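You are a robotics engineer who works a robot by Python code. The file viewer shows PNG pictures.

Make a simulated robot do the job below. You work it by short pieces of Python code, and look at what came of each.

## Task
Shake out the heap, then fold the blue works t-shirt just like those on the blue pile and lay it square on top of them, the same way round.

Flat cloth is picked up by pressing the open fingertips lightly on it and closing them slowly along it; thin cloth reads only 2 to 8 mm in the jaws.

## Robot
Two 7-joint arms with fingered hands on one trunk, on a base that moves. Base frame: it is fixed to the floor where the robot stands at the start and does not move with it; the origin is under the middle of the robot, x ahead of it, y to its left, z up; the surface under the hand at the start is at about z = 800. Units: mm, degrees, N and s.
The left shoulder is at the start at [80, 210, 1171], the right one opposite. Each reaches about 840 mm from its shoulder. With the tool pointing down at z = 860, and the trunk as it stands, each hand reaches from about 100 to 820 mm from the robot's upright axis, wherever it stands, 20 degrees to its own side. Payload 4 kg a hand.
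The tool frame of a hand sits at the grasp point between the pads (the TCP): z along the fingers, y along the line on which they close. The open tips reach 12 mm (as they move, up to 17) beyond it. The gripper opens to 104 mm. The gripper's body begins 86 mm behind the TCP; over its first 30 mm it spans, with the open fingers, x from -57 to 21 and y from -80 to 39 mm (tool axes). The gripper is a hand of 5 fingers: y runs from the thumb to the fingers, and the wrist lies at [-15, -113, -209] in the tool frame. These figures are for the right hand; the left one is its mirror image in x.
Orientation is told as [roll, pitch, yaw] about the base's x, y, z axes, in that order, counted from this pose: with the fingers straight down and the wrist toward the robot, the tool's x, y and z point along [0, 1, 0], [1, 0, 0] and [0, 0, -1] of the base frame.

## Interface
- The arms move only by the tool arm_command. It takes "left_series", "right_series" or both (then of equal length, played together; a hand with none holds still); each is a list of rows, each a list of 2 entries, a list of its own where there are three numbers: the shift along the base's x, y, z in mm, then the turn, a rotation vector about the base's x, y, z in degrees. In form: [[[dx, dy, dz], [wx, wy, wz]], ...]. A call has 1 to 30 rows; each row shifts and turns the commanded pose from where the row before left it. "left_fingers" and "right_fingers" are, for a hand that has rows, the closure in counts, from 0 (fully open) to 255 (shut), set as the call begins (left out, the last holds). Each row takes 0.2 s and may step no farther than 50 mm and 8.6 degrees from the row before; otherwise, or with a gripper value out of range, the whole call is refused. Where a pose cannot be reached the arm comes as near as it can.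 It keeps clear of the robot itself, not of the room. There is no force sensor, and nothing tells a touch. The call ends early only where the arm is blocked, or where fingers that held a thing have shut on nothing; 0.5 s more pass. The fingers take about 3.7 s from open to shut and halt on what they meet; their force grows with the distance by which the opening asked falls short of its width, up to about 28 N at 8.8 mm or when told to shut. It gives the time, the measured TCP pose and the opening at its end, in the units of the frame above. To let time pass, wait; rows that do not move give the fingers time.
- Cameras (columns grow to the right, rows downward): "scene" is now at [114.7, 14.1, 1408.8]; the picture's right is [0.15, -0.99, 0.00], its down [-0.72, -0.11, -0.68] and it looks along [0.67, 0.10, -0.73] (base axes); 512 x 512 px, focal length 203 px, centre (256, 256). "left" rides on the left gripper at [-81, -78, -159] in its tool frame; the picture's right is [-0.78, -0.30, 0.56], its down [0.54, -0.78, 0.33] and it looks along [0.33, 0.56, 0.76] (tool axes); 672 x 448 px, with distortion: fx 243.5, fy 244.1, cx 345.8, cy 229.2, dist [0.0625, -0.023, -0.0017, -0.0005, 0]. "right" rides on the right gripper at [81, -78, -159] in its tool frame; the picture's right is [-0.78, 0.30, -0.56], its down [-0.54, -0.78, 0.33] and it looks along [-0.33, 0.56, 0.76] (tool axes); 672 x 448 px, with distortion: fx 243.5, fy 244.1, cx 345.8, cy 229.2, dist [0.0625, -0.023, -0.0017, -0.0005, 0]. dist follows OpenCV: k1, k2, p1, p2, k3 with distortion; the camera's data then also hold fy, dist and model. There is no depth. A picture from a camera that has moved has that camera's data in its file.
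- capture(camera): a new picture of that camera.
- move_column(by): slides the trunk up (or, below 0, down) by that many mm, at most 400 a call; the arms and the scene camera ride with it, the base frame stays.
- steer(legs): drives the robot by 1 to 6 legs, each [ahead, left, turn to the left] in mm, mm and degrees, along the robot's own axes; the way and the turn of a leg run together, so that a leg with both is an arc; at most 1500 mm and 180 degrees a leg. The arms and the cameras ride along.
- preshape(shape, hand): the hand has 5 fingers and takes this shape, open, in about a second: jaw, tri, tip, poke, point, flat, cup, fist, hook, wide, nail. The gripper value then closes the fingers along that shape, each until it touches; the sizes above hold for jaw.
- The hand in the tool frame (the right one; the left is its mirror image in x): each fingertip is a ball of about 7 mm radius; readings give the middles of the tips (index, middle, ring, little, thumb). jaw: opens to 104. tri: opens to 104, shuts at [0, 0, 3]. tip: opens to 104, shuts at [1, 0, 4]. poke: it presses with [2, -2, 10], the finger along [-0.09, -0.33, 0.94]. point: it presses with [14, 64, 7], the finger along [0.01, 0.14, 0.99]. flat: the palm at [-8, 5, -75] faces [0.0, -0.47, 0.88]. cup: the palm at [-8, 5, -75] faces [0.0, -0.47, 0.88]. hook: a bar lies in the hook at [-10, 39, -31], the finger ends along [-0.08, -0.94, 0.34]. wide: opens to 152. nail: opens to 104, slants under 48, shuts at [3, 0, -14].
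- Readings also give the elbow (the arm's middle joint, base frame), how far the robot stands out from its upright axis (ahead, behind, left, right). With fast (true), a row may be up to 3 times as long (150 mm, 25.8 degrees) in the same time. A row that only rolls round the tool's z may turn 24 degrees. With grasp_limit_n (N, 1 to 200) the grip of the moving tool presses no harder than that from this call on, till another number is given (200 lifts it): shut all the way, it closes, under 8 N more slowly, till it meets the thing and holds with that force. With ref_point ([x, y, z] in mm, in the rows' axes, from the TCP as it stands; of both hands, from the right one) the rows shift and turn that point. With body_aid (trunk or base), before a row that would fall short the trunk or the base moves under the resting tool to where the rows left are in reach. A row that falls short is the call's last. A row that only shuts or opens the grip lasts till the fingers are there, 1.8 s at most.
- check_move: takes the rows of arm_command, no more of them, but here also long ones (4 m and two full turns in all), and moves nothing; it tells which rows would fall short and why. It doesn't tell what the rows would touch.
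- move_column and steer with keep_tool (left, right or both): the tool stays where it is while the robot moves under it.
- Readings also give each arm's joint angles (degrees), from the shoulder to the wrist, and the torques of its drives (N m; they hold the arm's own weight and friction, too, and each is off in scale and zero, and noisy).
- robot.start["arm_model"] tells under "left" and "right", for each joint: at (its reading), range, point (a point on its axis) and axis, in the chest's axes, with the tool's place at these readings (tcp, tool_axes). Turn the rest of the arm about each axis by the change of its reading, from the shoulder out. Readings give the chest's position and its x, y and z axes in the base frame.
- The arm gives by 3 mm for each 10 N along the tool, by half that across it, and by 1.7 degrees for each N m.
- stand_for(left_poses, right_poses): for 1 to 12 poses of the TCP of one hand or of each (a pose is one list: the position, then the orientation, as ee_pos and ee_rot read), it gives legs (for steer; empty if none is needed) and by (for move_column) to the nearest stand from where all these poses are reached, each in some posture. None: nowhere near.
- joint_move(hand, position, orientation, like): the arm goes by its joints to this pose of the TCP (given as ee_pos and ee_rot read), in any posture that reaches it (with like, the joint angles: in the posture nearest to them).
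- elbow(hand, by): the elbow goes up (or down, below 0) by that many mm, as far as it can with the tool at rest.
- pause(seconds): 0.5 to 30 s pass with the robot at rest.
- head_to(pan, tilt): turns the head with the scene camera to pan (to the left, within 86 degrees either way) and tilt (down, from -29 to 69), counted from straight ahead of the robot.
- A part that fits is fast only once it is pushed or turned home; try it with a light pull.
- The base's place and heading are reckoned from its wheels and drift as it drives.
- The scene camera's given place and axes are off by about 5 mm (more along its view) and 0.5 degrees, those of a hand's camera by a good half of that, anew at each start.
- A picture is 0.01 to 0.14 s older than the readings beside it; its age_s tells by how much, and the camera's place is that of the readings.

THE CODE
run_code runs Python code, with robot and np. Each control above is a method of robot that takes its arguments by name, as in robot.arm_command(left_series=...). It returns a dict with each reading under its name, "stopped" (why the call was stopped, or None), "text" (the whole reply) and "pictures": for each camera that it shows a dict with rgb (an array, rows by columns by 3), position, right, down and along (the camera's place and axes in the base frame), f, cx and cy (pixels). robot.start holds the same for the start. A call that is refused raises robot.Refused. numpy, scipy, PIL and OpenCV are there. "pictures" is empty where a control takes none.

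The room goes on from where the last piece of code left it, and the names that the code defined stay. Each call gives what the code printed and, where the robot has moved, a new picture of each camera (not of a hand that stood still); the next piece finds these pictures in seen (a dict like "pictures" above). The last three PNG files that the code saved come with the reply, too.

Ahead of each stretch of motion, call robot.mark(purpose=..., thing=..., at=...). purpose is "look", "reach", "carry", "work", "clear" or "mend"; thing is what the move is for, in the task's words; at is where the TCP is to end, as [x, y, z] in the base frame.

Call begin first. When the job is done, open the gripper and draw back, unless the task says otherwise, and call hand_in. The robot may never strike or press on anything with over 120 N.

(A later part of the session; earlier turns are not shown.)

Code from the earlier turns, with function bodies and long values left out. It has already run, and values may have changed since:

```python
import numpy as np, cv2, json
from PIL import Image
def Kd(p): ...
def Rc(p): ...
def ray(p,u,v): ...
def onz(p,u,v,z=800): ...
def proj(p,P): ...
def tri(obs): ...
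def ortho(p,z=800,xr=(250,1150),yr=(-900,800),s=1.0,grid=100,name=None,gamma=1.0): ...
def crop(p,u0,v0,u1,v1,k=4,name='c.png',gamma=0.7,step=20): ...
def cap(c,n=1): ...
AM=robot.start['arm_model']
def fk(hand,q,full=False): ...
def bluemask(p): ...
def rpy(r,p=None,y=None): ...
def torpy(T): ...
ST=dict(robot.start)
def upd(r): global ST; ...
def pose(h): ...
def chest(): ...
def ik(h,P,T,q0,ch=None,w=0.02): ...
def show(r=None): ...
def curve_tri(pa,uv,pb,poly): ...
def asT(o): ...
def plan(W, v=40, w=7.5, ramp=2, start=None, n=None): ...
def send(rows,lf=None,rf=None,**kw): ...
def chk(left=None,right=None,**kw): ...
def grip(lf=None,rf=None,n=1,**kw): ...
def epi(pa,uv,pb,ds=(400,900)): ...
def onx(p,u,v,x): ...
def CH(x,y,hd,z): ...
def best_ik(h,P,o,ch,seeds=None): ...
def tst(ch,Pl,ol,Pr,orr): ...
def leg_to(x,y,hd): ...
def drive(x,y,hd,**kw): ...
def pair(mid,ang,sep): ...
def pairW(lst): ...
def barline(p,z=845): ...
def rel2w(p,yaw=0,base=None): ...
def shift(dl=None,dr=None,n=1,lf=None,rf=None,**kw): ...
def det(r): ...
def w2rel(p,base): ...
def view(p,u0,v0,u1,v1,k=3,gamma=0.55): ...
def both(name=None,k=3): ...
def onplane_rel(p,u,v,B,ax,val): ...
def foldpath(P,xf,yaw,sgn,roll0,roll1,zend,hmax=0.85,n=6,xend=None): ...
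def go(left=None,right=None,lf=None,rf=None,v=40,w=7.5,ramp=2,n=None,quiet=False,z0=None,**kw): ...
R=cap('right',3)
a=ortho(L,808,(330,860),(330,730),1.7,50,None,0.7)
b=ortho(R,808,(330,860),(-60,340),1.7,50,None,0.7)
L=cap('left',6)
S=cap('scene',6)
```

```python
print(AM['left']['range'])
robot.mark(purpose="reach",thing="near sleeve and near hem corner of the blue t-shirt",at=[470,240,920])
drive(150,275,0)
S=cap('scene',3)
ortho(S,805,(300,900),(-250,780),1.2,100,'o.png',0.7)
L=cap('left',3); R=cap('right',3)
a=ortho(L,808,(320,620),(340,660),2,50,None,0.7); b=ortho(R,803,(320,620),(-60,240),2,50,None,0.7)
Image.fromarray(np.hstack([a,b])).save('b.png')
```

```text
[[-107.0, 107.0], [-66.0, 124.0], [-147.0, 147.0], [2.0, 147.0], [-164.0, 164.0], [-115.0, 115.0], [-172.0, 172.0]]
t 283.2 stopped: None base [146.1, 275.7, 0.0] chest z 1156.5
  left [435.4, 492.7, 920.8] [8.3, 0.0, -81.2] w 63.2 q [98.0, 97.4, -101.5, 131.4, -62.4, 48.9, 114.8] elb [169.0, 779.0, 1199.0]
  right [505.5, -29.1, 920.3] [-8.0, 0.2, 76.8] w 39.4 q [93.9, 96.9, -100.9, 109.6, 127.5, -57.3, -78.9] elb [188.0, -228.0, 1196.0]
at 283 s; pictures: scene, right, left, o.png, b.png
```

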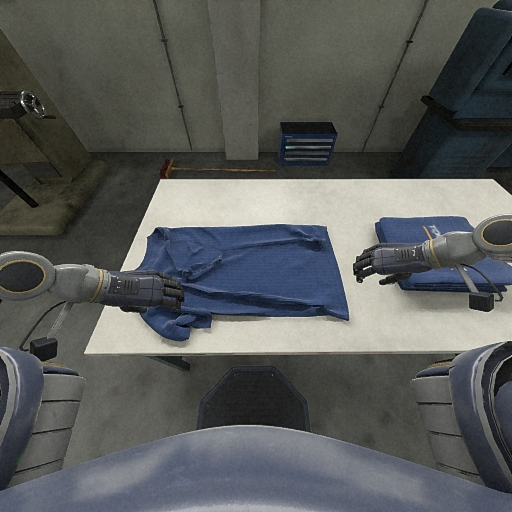

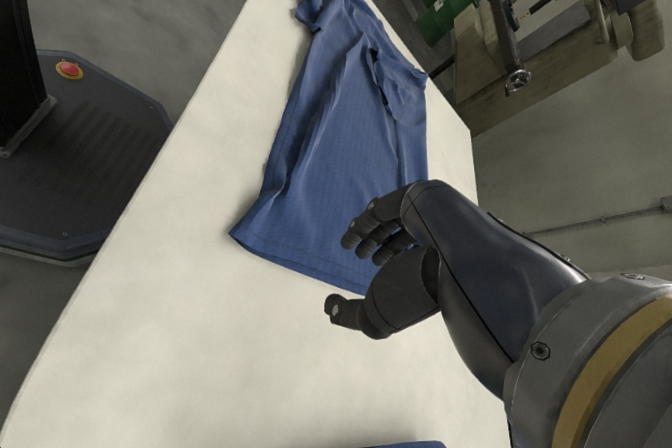

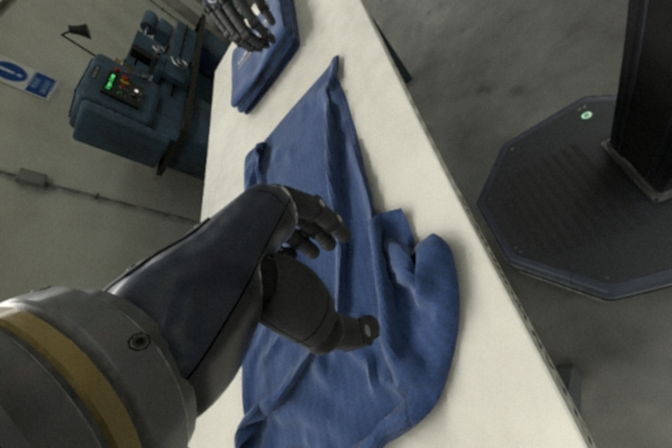

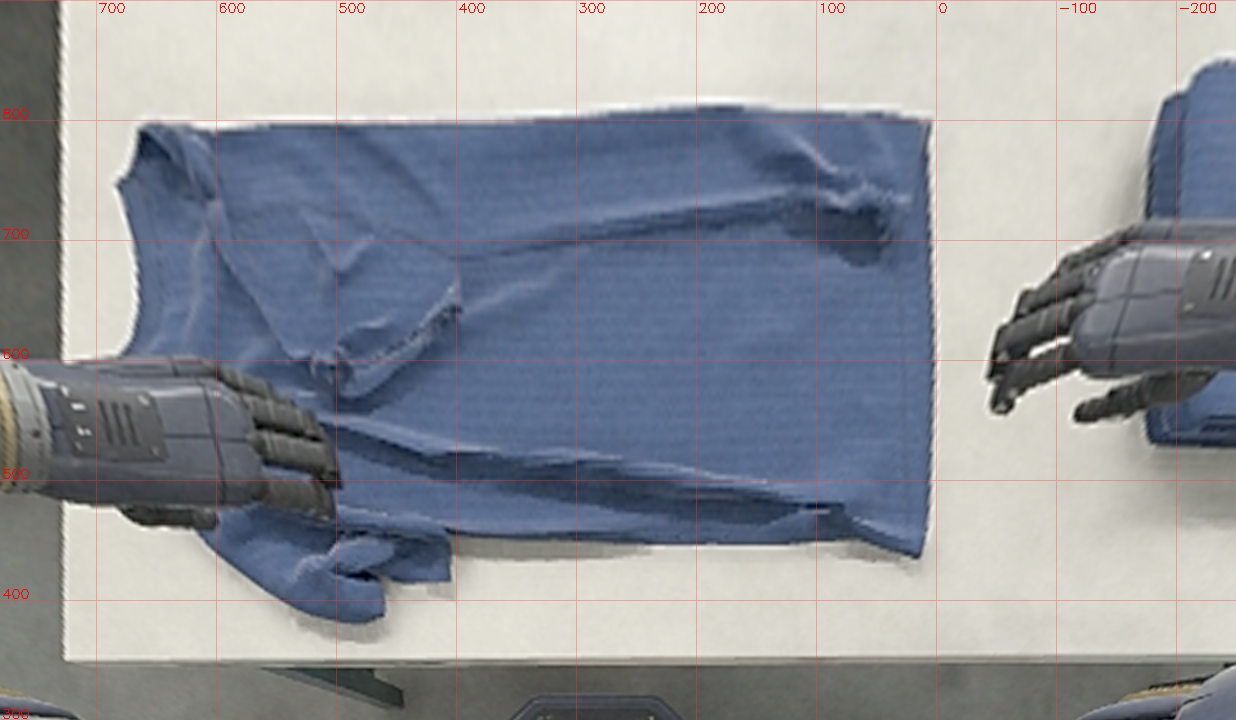

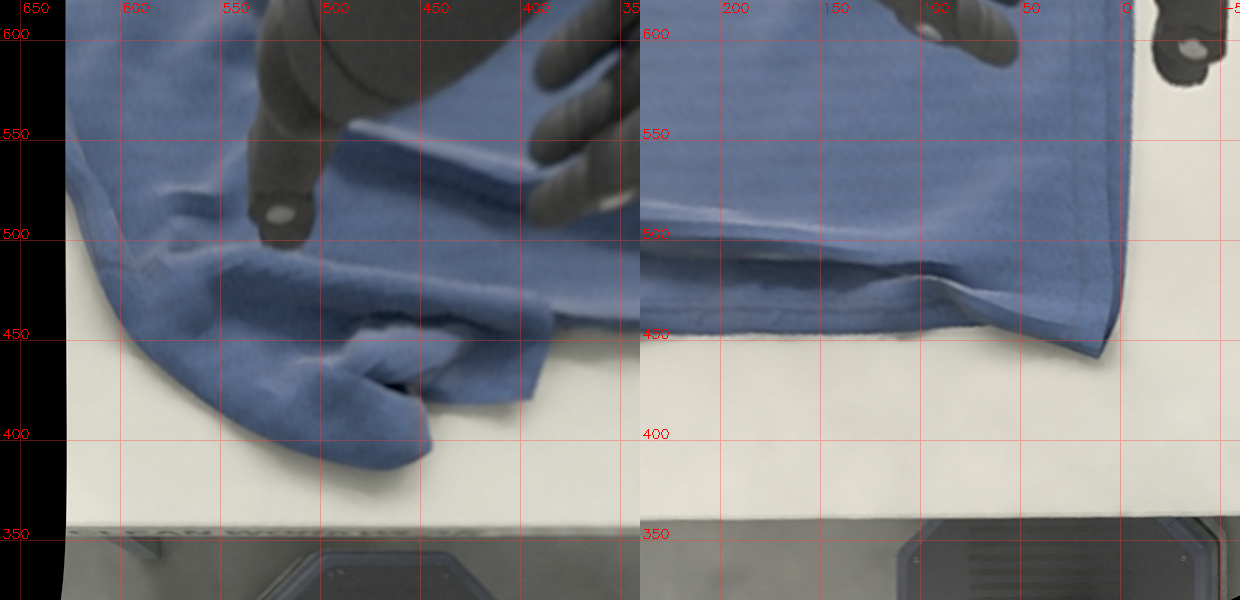

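```python
Wl=[([404,470,850],[6,0,-93]),([404,470,811.5],[6,0,-93]),([345,485,850],[8,0,-93]),([440,485,915],[-5,0,-88]),([533,485,990],[-18,0,-82]),([630,485,910],[-28,0,-76]),([712,485,838],[-30,0,-70])]
Wr=[([467,28,850],[-6,0,86]),([467,28,811.5],[-6,0,86]),([462,42,825],[-6,0,86]),([497,42,845],[8,0,85]),([533,42,866],[22,0,84]),([565,42,848],[34,0,82]),([588,42,836],[42,0,80])]
chk(left=Wl,right=Wr)
```

```text
every row is in reach
left fingertips at the last pose, as now bent (base frame): [[719.0, 447.0, 837.0], [733.0, 451.0, 828.0], [749.0, 457.0, 823.0], [768.0, 460.0, 826.0], [698.0, 521.0, 835.0]]
right fingertips at the last pose, as now bent (base frame): [[587.0, 70.0, 837.0], [600.0, 67.0, 827.0], [613.0, 66.0, 818.0], [633.0, 64.0, 817.0], [582.0, 16.0, 834.0]]
at 283 s; pictures: scene
```

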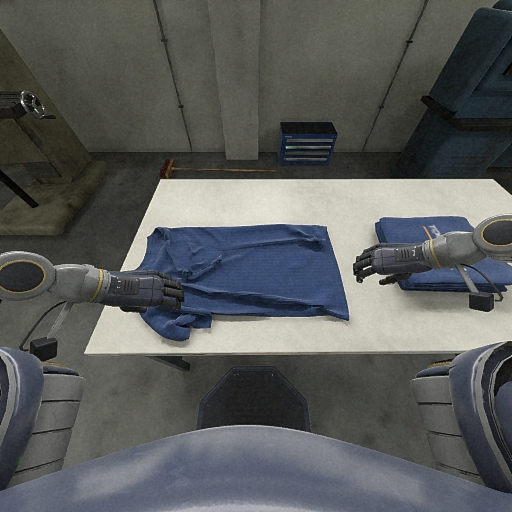

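```python
robot.mark(purpose="reach",thing="near sleeve and near hem corner of the blue t-shirt",at=[435,250,812])
go(left=[([406,472,870],[6,0,-91]),([404,470,838],[5,0,-93])],right=[([470,22,870],[-6,0,84]),([467,28,834],[-5,0,86])],lf=85,rf=80,v=30)
L=cap('left',3); R=cap('right',3)
a=ortho(L,806,(340,540),(370,570),3,50,None,0.7); b=ortho(R,803,(380,580),(-50,150),3,50,None,0.7)
Image.fromarray(np.hstack([a,b])).save('o.png'); both('b.png')
def tipsW(h):
    P,T=pose(h); return (P+np.array(ST[h+'_fingertips'])@T.T).round(0)
print(tipsW('left')); print(tipsW('right'))
```

```text
t 285.6 stopped: None base [146.1, 275.7, 0.0] chest z 1155.5
  left [404.5, 469.8, 837.7] [4.9, 0.1, -93.1] w 68.3 q [89.6, 88.4, -120.7, 127.7, -75.0, 44.6, 107.1] elb [215.0, 787.0, 1157.0]
  right [468.6, 28.5, 834.6] [-4.9, 0.1, 86.1] w 69.4 q [87.9, 88.4, -115.5, 113.5, 116.3, -49.1, -80.7] elb [221.0, -233.0, 1156.0]
[[397. 429. 833.]
 [413. 427. 834.]
 [430. 426. 840.]
 [443. 426. 853.]
 [406. 511. 835.]]
[[465.  72. 830.]
 [484.  70. 832.]
 [498.  70. 837.]
 [512.  71. 852.]
 [466. -15. 832.]]
at 286 s; pictures: scene, right, left, o.png, b.png
```

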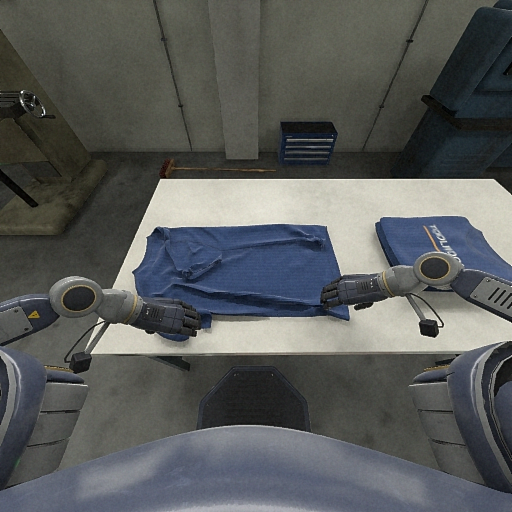

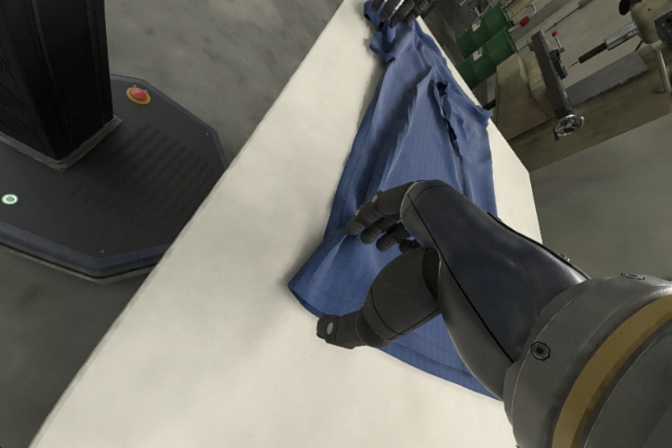

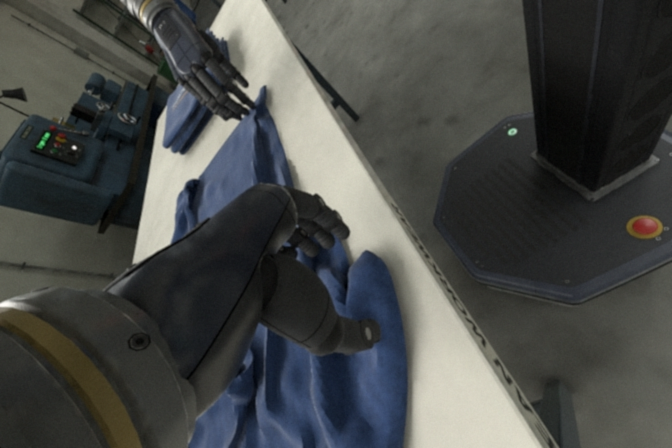

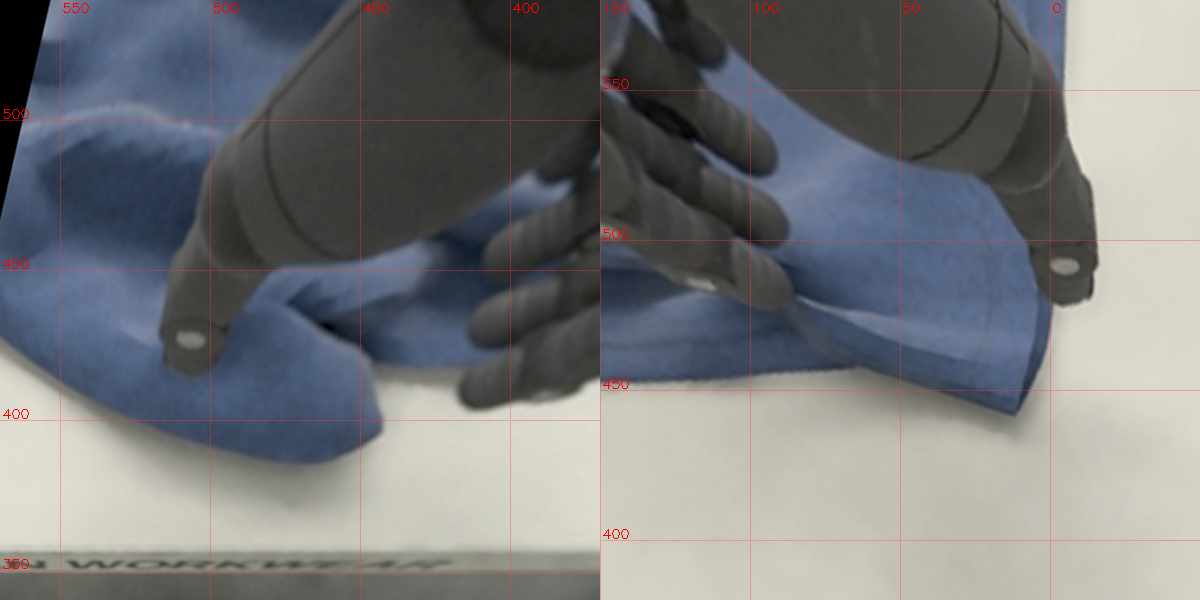

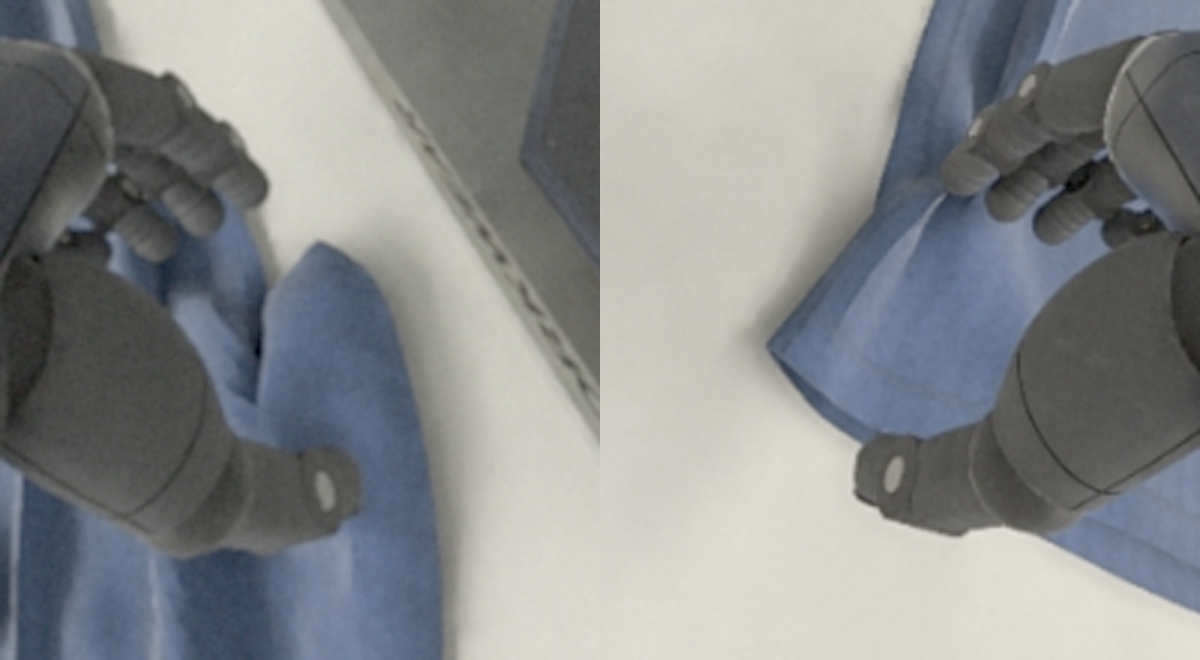

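```python
robot.mark(purpose="reach",thing="near sleeve and near hem corner of the blue t-shirt",at=[434,250,812])
go(left=[([402,470,811.3],[3,0,-93])],right=[([467,28,811.3],[-3,0,86])],v=10)
shift([0,8,0],[0,12,0],n=6,lf=185,rf=185)
show(); both('b.png'); print(tipsW('left')); print(tipsW('right'))
```

```text
t 287.0 stopped: None base [146.1, 275.6, 0.0] chest z 1157.7
  left [401.8, 470.1, 812.3] [2.9, 0.1, -93.1] w 68.3 q [87.8, 84.6, -125.1, 124.0, -78.0, 43.9, 106.8] elb [225.0, 787.0, 1141.0]
  right [466.2, 28.4, 813.0] [-3.2, -0.2, 86.2] w 69.4 q [86.7, 85.2, -118.3, 110.5, 114.7, -48.9, -81.6] elb [228.0, -233.0, 1142.0]
t 288.7 stopped: None base [146.1, 275.6, 0.0] chest z 1157.6
  left [402.2, 477.7, 811.5] [3.0, 0.0, -93.0] w 19.0 q [89.2, 84.7, -124.9, 123.3, -76.5, 44.9, 104.2] elb [217.0, 787.0, 1141.0]
  right [466.6, 40.1, 812.3] [-3.0, -0.2, 85.9] w 17.3 q [85.2, 85.0, -118.8, 111.6, 113.2, -47.2, -78.6] elb [235.0, -233.0, 1141.0]
[[396. 468. 808.]
 [413. 462. 809.]
 [429. 463. 813.]
 [444. 461. 825.]
 [402. 487. 812.]]
[[462.  53. 809.]
 [479.  53. 810.]
 [495.  50. 812.]
 [509.  51. 827.]
 [466.  33. 813.]]
at 289 s; pictures: scene, right, left, b.png
```

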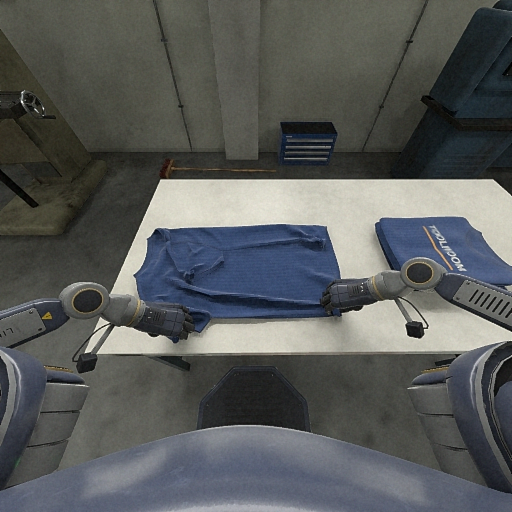

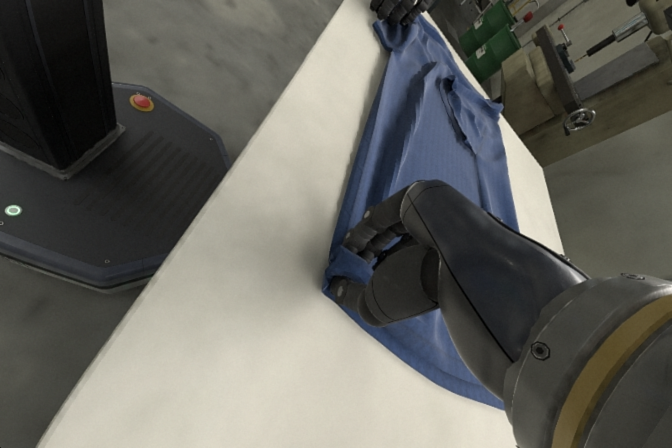

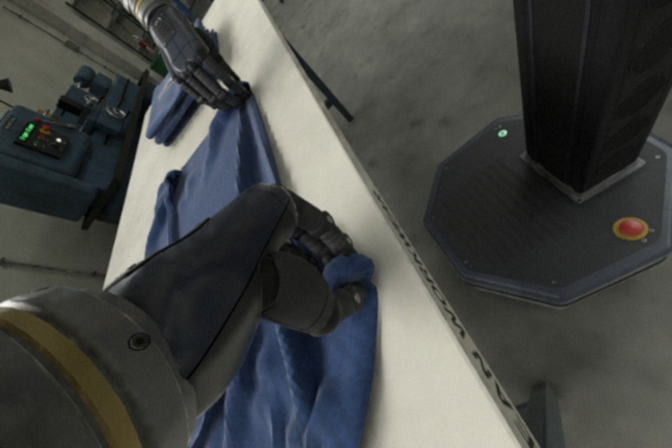

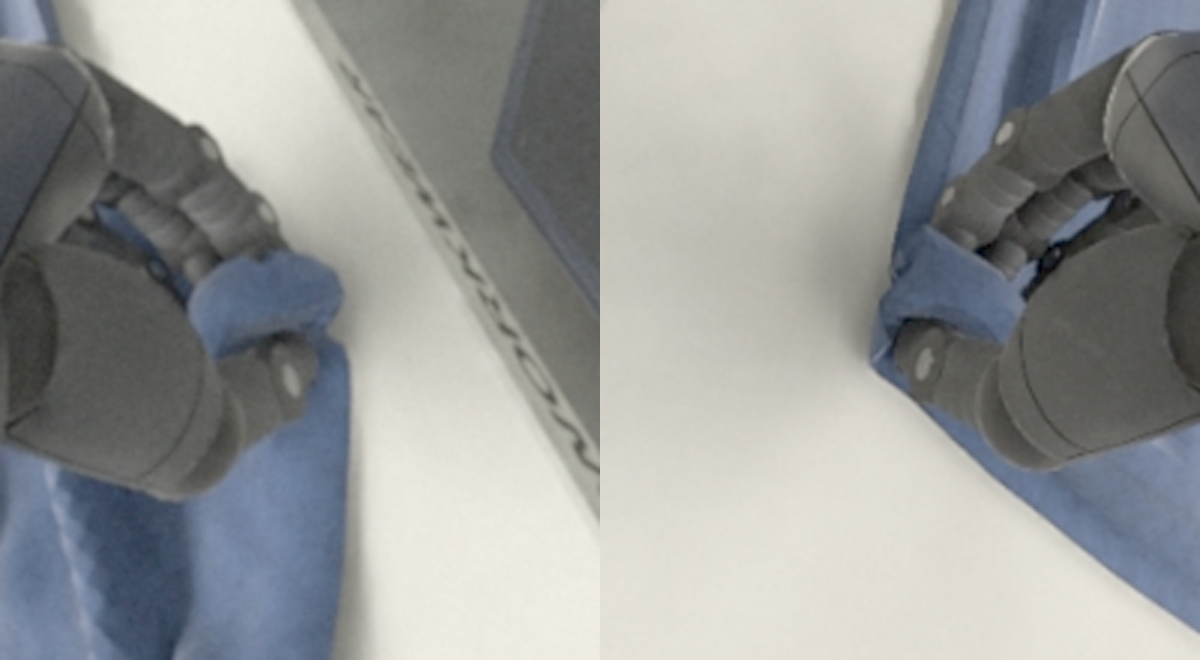

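```python
grip(255,255,n=2)
robot.mark(purpose="work",thing="near side of the blue t-shirt",at=[410,265,840])
go(left=[([392,482,830],[4,0,-93]),([362,492,845],[5,0,-95])],right=[([465,40,820],[-3,0,86]),([461,38,828],[-3,0,86])],v=12,z0={'left':811.3,'right':811.3})
S=cap('scene',3)
ortho(S,805,(300,900),(-100,780),1.4,100,'o.png',0.7)
both('b.png')
```

```text
t 292.3 stopped: None base [146.1, 275.7, 0.0] chest z 1157.2
  left [362.1, 492.0, 845.3] [4.8, 0.1, -94.7] w 0.0 q [100.3, 93.6, -124.3, 131.8, -70.0, 46.0, 94.2] elb [160.0, 778.0, 1187.0]
  right [462.1, 38.1, 828.1] [-3.1, -0.2, 85.9] w 4.8 q [86.5, 87.6, -117.2, 113.7, 115.3, -48.1, -78.4] elb [228.0, -234.0, 1154.0]
at 297 s; pictures: scene, right, left, o.png, b.png
```

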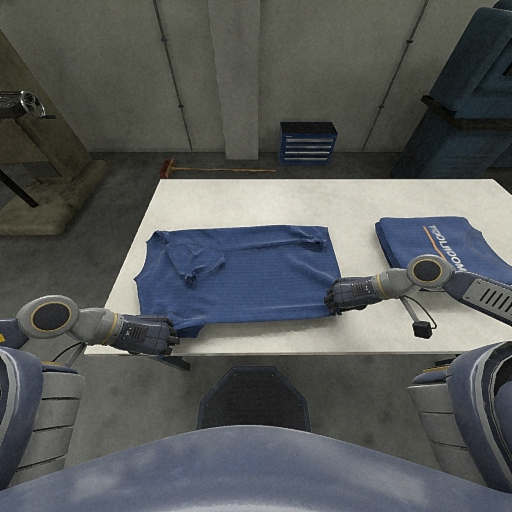

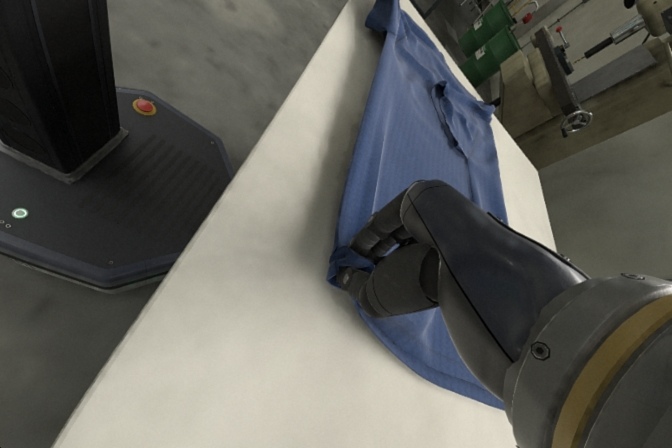

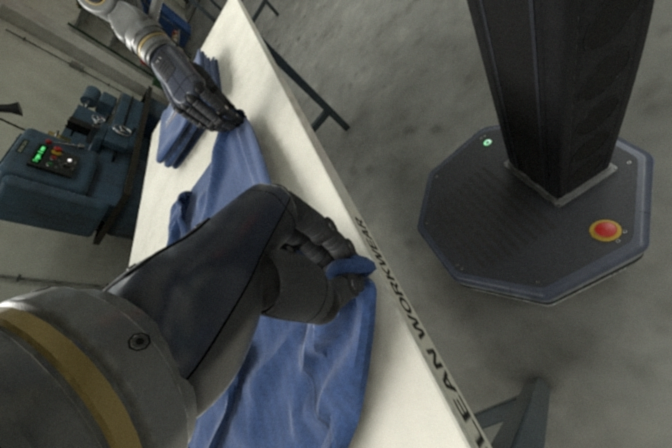

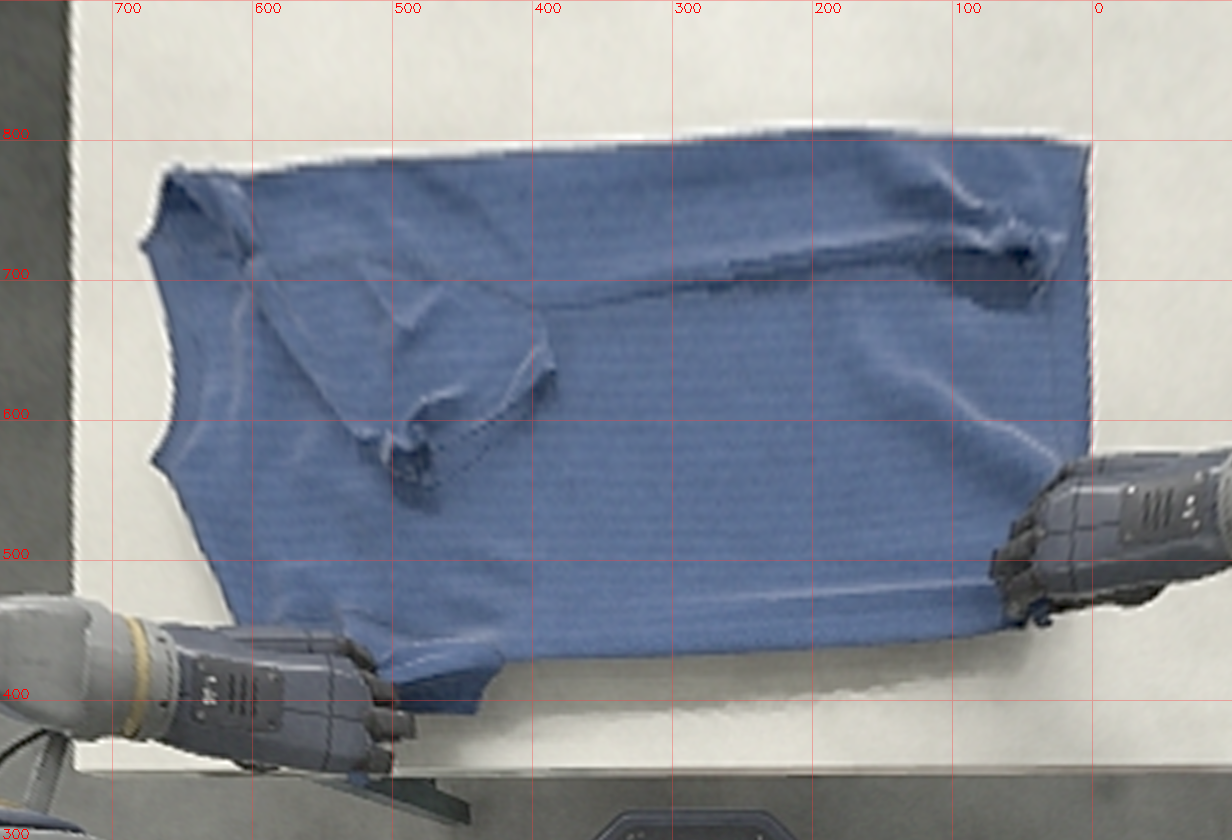

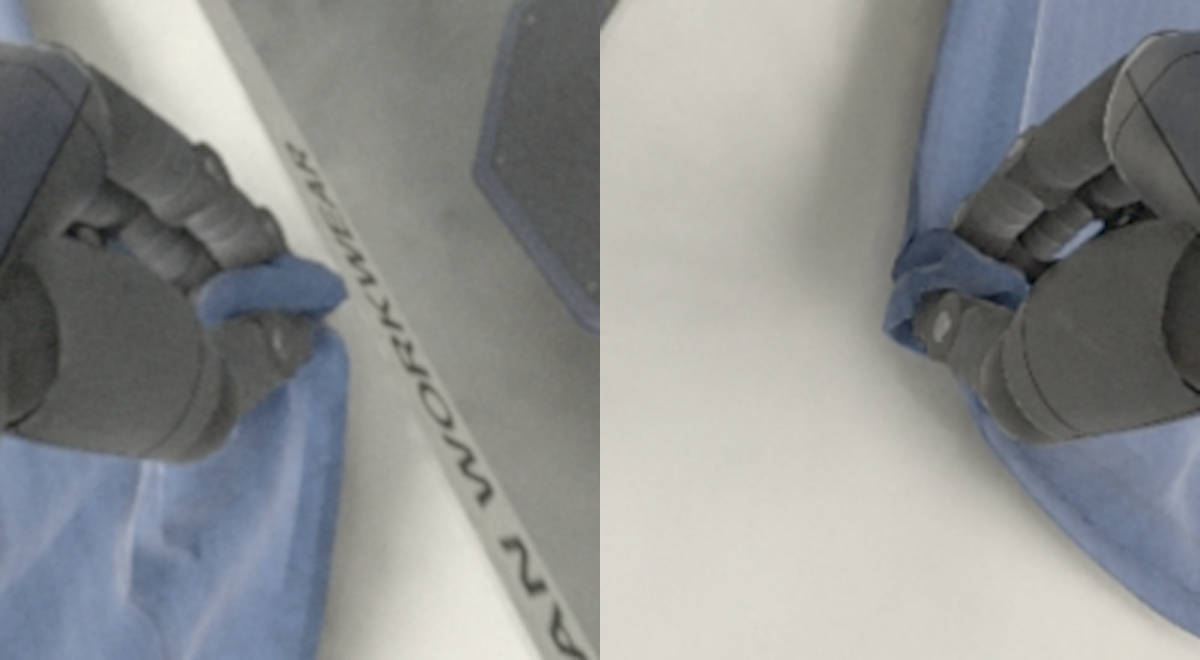

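```python
robot.mark(purpose="work",thing="near side of the blue t-shirt",at=[595,268,835])
Wl=[([410,492,868],[2,0,-93]),([470,493,918],[-8,0,-90]),([517,494,943],[-18,0,-87]),([570,496,898],[-28,0,-84]),([626,498,838],[-38,0,-82])]
Wr=[([480,38,834],[4,0,86]),([505,39,850],[14,0,86]),([528,40,860],[24,0,86]),([543,41,849],[32,0,86]),([558,42,835],[40,0,86])]
chk(left=Wl,right=Wr)
go(left=Wl,right=Wr,v=25)
S=cap('scene',3)
ortho(S,805,(300,900),(-100,780),1.4,100,'o.png',0.7)
both('b.png')
```

```text
every row is in reach
left fingertips at the last pose, as now bent (base frame): [[620.0, 488.0, 837.0], [635.0, 493.0, 826.0], [647.0, 499.0, 819.0], [668.0, 502.0, 821.0], [624.0, 504.0, 836.0]]
right fingertips at the last pose, as now bent (base frame): [[555.0, 53.0, 833.0], [565.0, 49.0, 824.0], [577.0, 45.0, 816.0], [598.0, 45.0, 816.0], [557.0, 39.0, 834.0]]
t 301.8 stopped: None base [146.1, 275.7, 0.0] chest z 1157.2
  left [626.3, 497.6, 838.0] [-37.3, -0.1, -82.2] w 0.0 q [32.9, 79.3, -111.4, 35.8, -35.3, 96.2, 107.4] elb [468.0, 663.0, 1109.0]
  right [557.6, 42.4, 835.3] [40.1, 0.1, 86.3] w 4.4 q [43.8, 80.0, -112.8, 54.1, 140.8, -93.4, -70.3] elb [429.0, -152.0, 1113.0]
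at 302 s; pictures: scene, right, left, o.png, b.png
```

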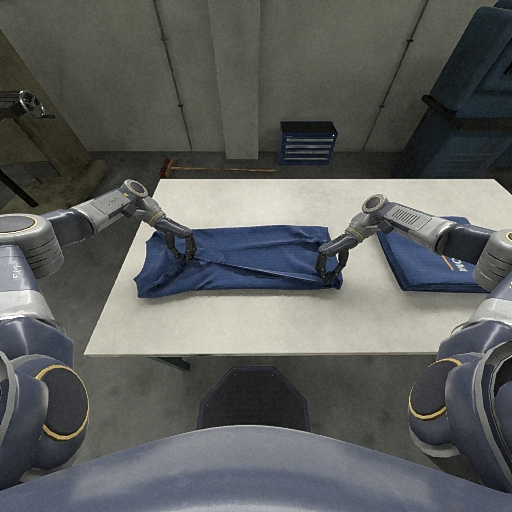

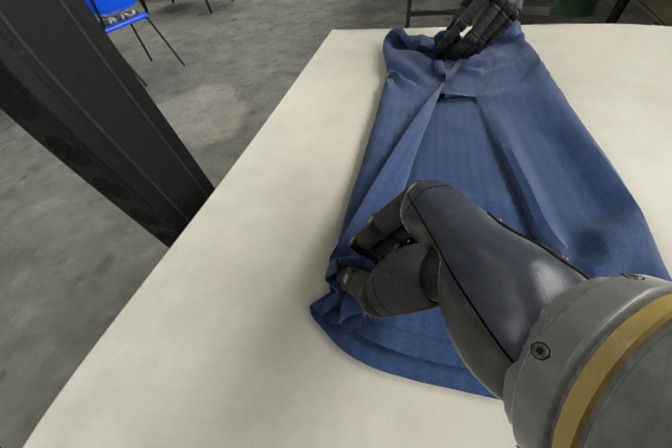

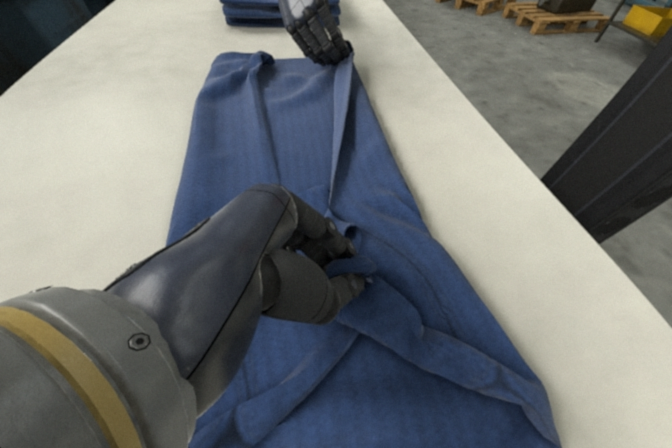

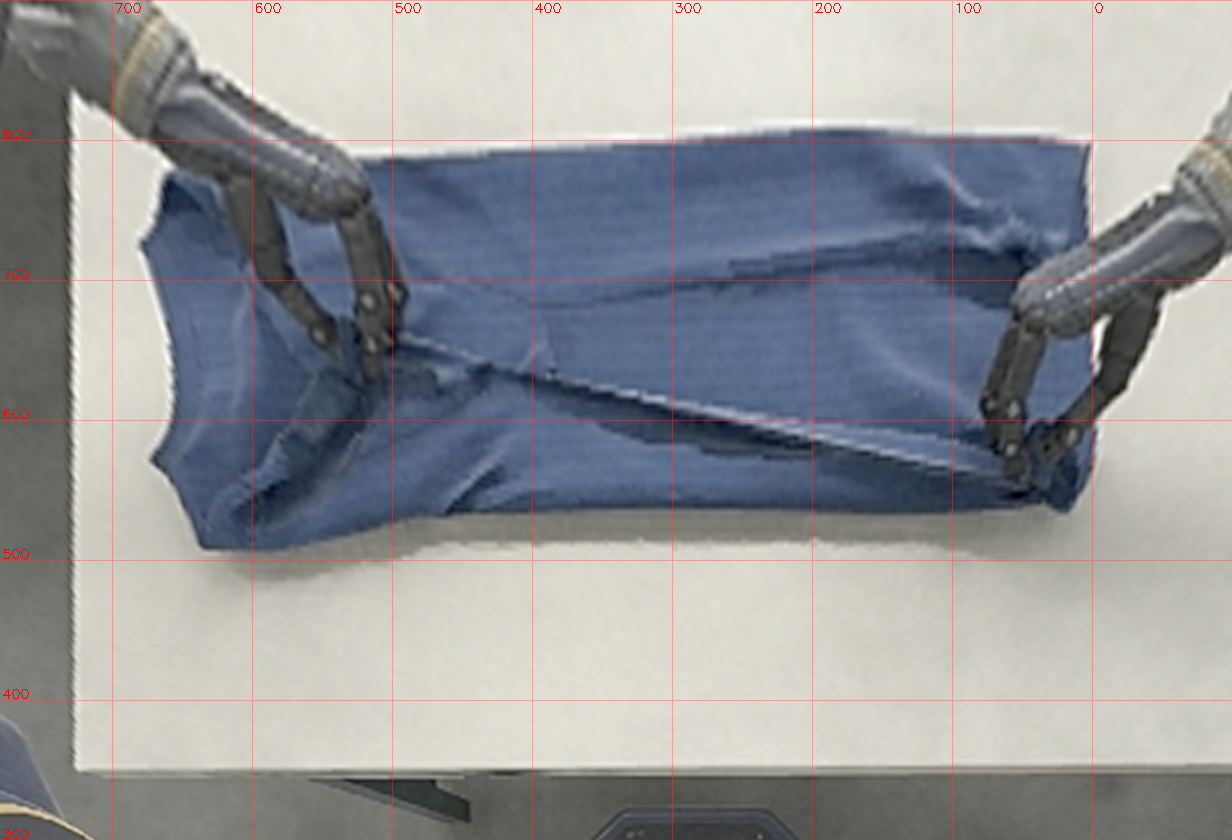

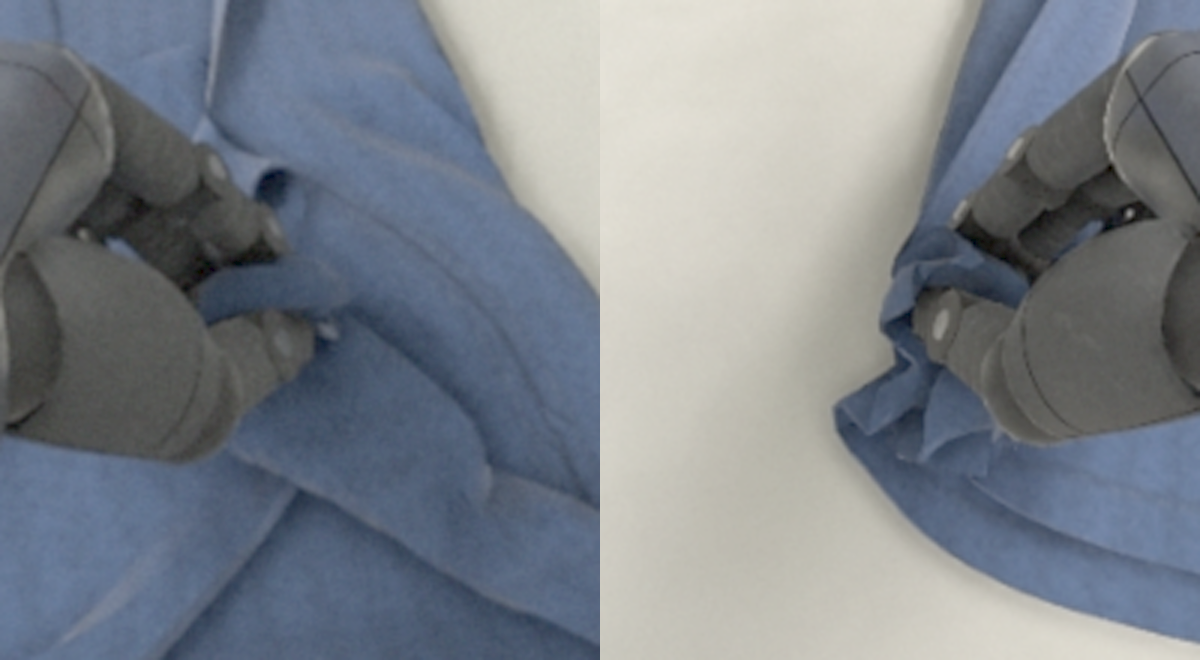

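```python
robot.mark(purpose="clear",thing="near side of the blue t-shirt",at=[600,268,838])
go(left=[([634,498,839],[-36,0,-82])],right=[([563,42,836],[38,0,86])],lf=120,rf=130,n=5)
S=cap('scene',3)
ortho(S,805,(400,900),(-100,780),1.4,100,'o.png',0.7)
both('b.png')
```

```text
t 303.3 stopped: None base [146.1, 275.7, 0.0] chest z 1157.1
  left [634.6, 499.0, 838.2] [-36.7, -0.2, -81.8] w 55.1 q [31.6, 79.1, -111.1, 33.0, -35.3, 97.0, 106.6] elb [472.0, 658.0, 1108.0]
  right [563.5, 41.1, 835.3] [38.0, 0.0, 86.0] w 51.3 q [44.3, 80.3, -112.1, 54.7, 140.0, -92.2, -70.9] elb [427.0, -154.0, 1114.0]
at 303 s; pictures: scene, right, left, o.png, b.png
```

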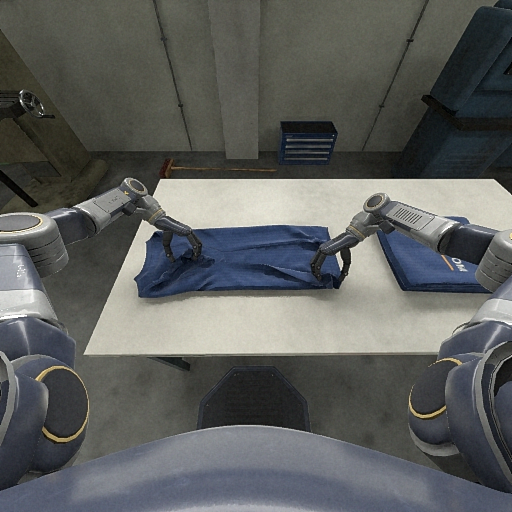

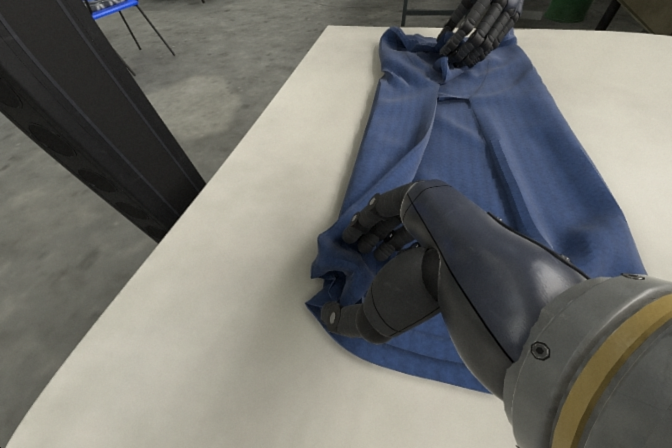

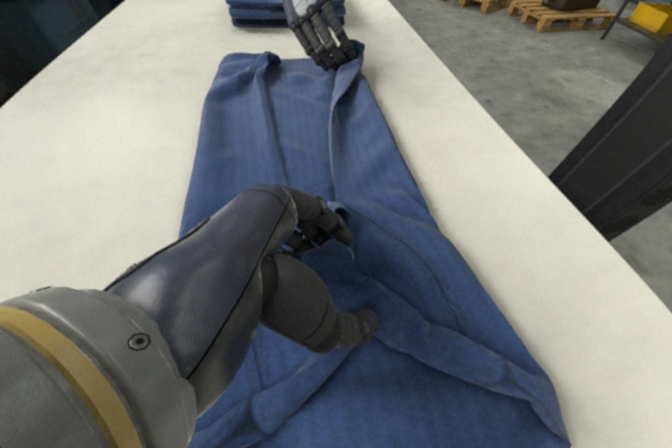

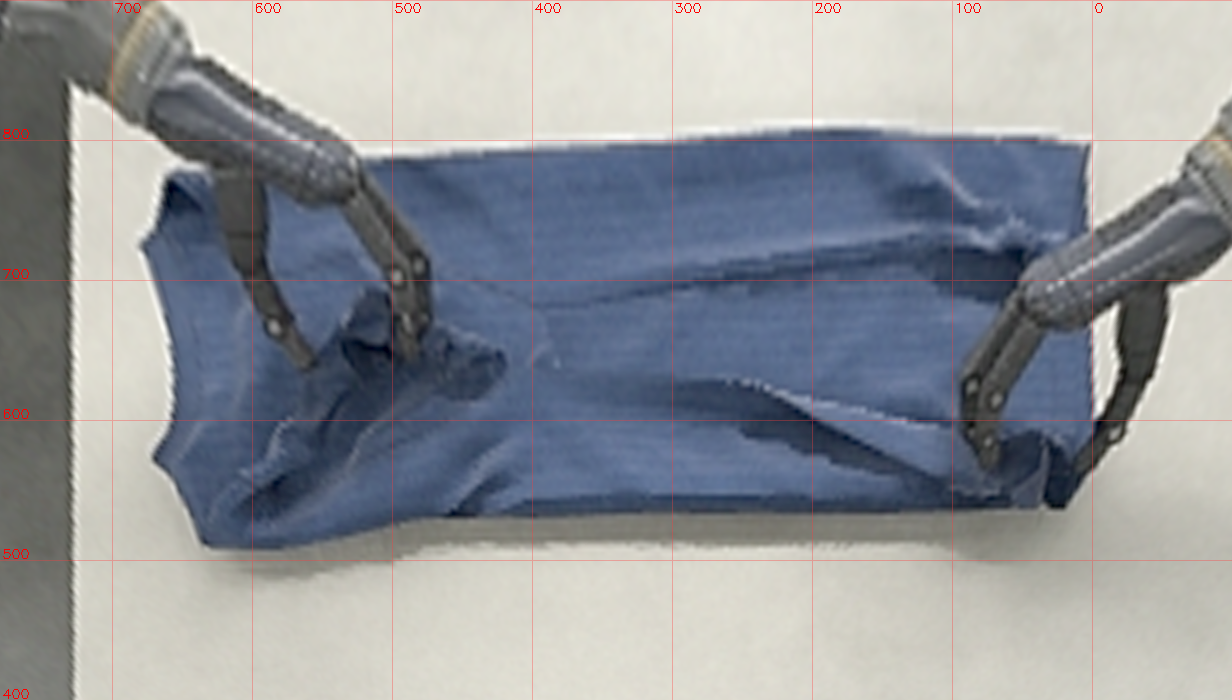

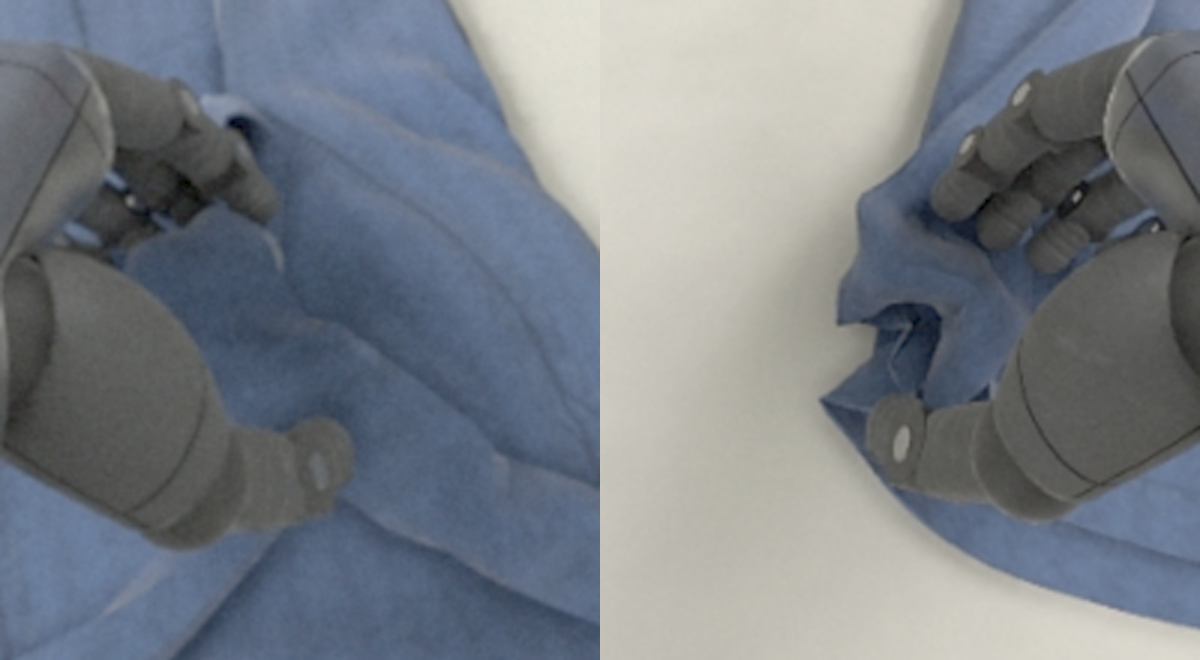

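```python
robot.mark(purpose="reach",thing="curled edge of the near flap of the blue t-shirt",at=[550,270,890])
go(left=[([636,500,868],[-30,0,-82]),([590,500,900],[-8,0,-84])],right=[([566,42,866],[30,0,86]),([525,50,890],[8,0,86])],v=25)
S=cap('scene',3)
ortho(S,805,(400,900),(-100,780),1.4,100,'o.png',0.7)
L=cap('left',5); R=cap('right',5)
a=ortho(L,812,(480,760),(340,680),2,50,None,0.7); b=ortho(R,812,(480,760),(-40,280),2,50,None,0.7)
Image.fromarray(np.hstack([a,b])).save('b.png')
```

```text
t 305.3 stopped: None base [146.1, 275.7, 0.0] chest z 1156.9
  left [589.7, 499.5, 900.8] [-7.6, 0.2, -83.8] w 55.1 q [59.6, 95.8, -106.6, 85.8, -43.8, 64.8, 109.0] elb [364.0, 753.0, 1193.0]
  right [523.9, 50.7, 890.6] [8.1, 0.0, 86.1] w 51.7 q [69.4, 94.1, -106.4, 98.8, 131.0, -63.4, -70.1] elb [315.0, -220.0, 1184.0]
at 305 s; pictures: scene, right, left, o.png, b.png
```

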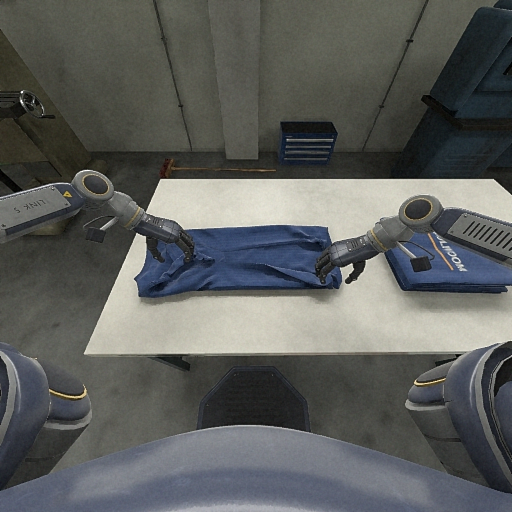

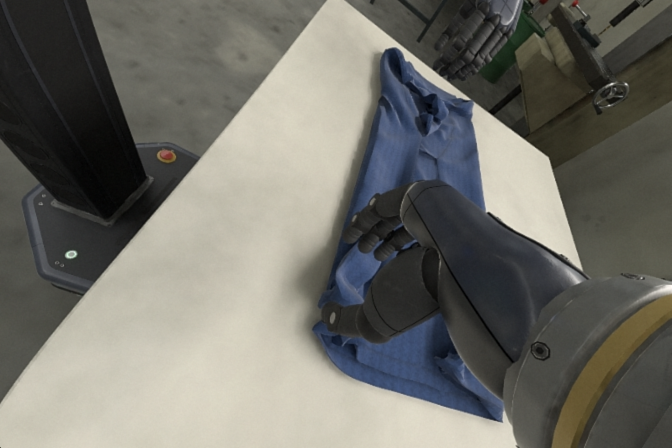

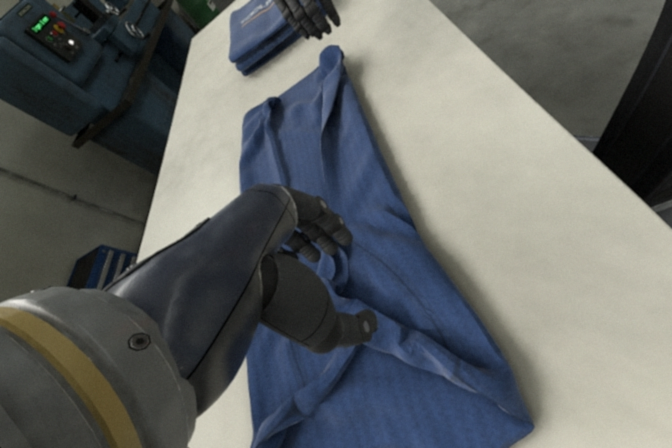

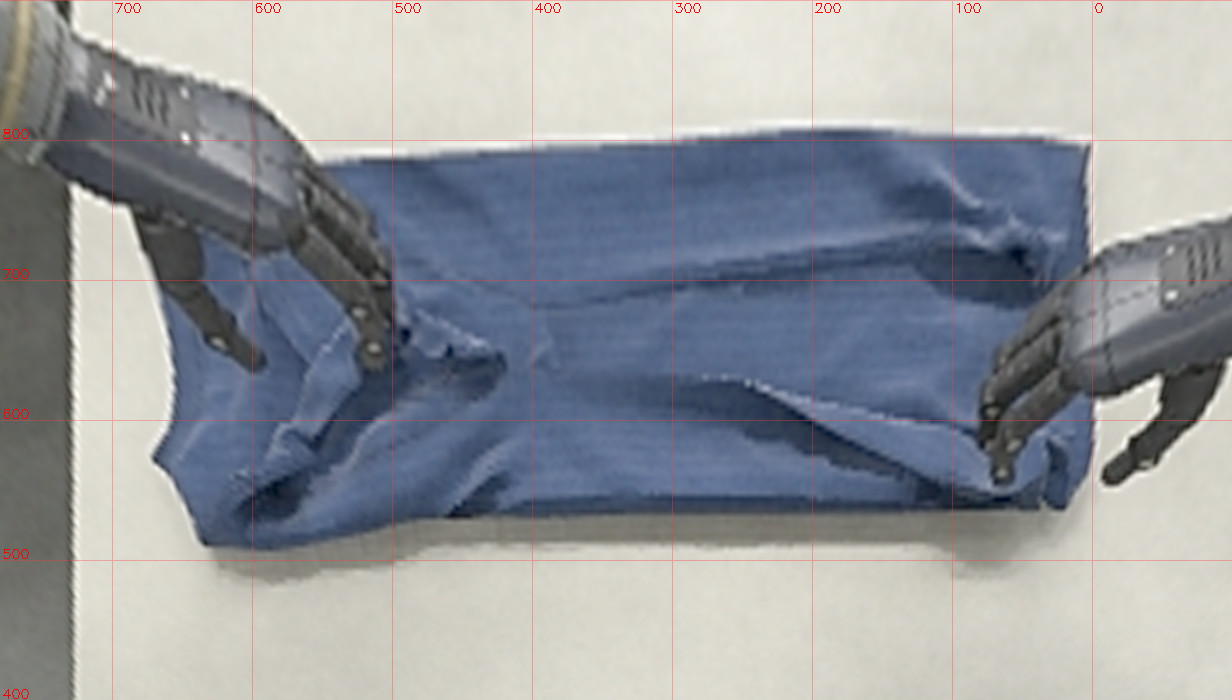

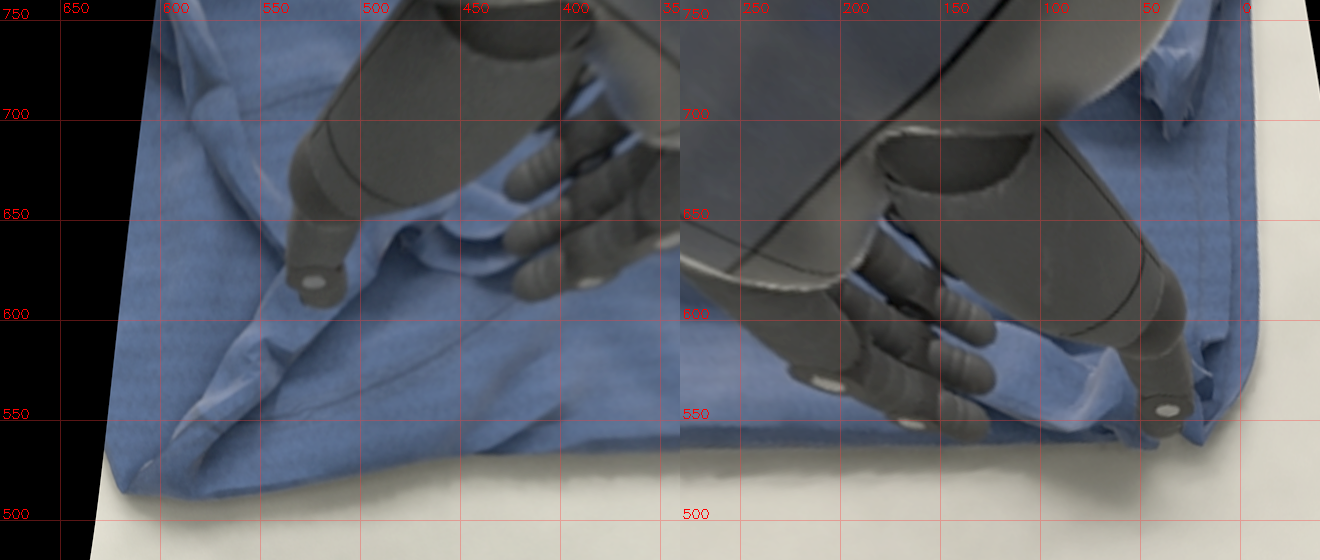

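```python
S=cap('scene',8); L=cap('left',6); R=cap('right',6)
crop(S,250,220,360,305,10,'a.png',0.6,10)
a=crop(L,235,35,385,200,5,'b.png',0.6,10)
b=crop(R,370,40,490,190,6,'c.png',0.6,10)
```

```text
at 305 s; pictures: a.png, b.png, c.png
```

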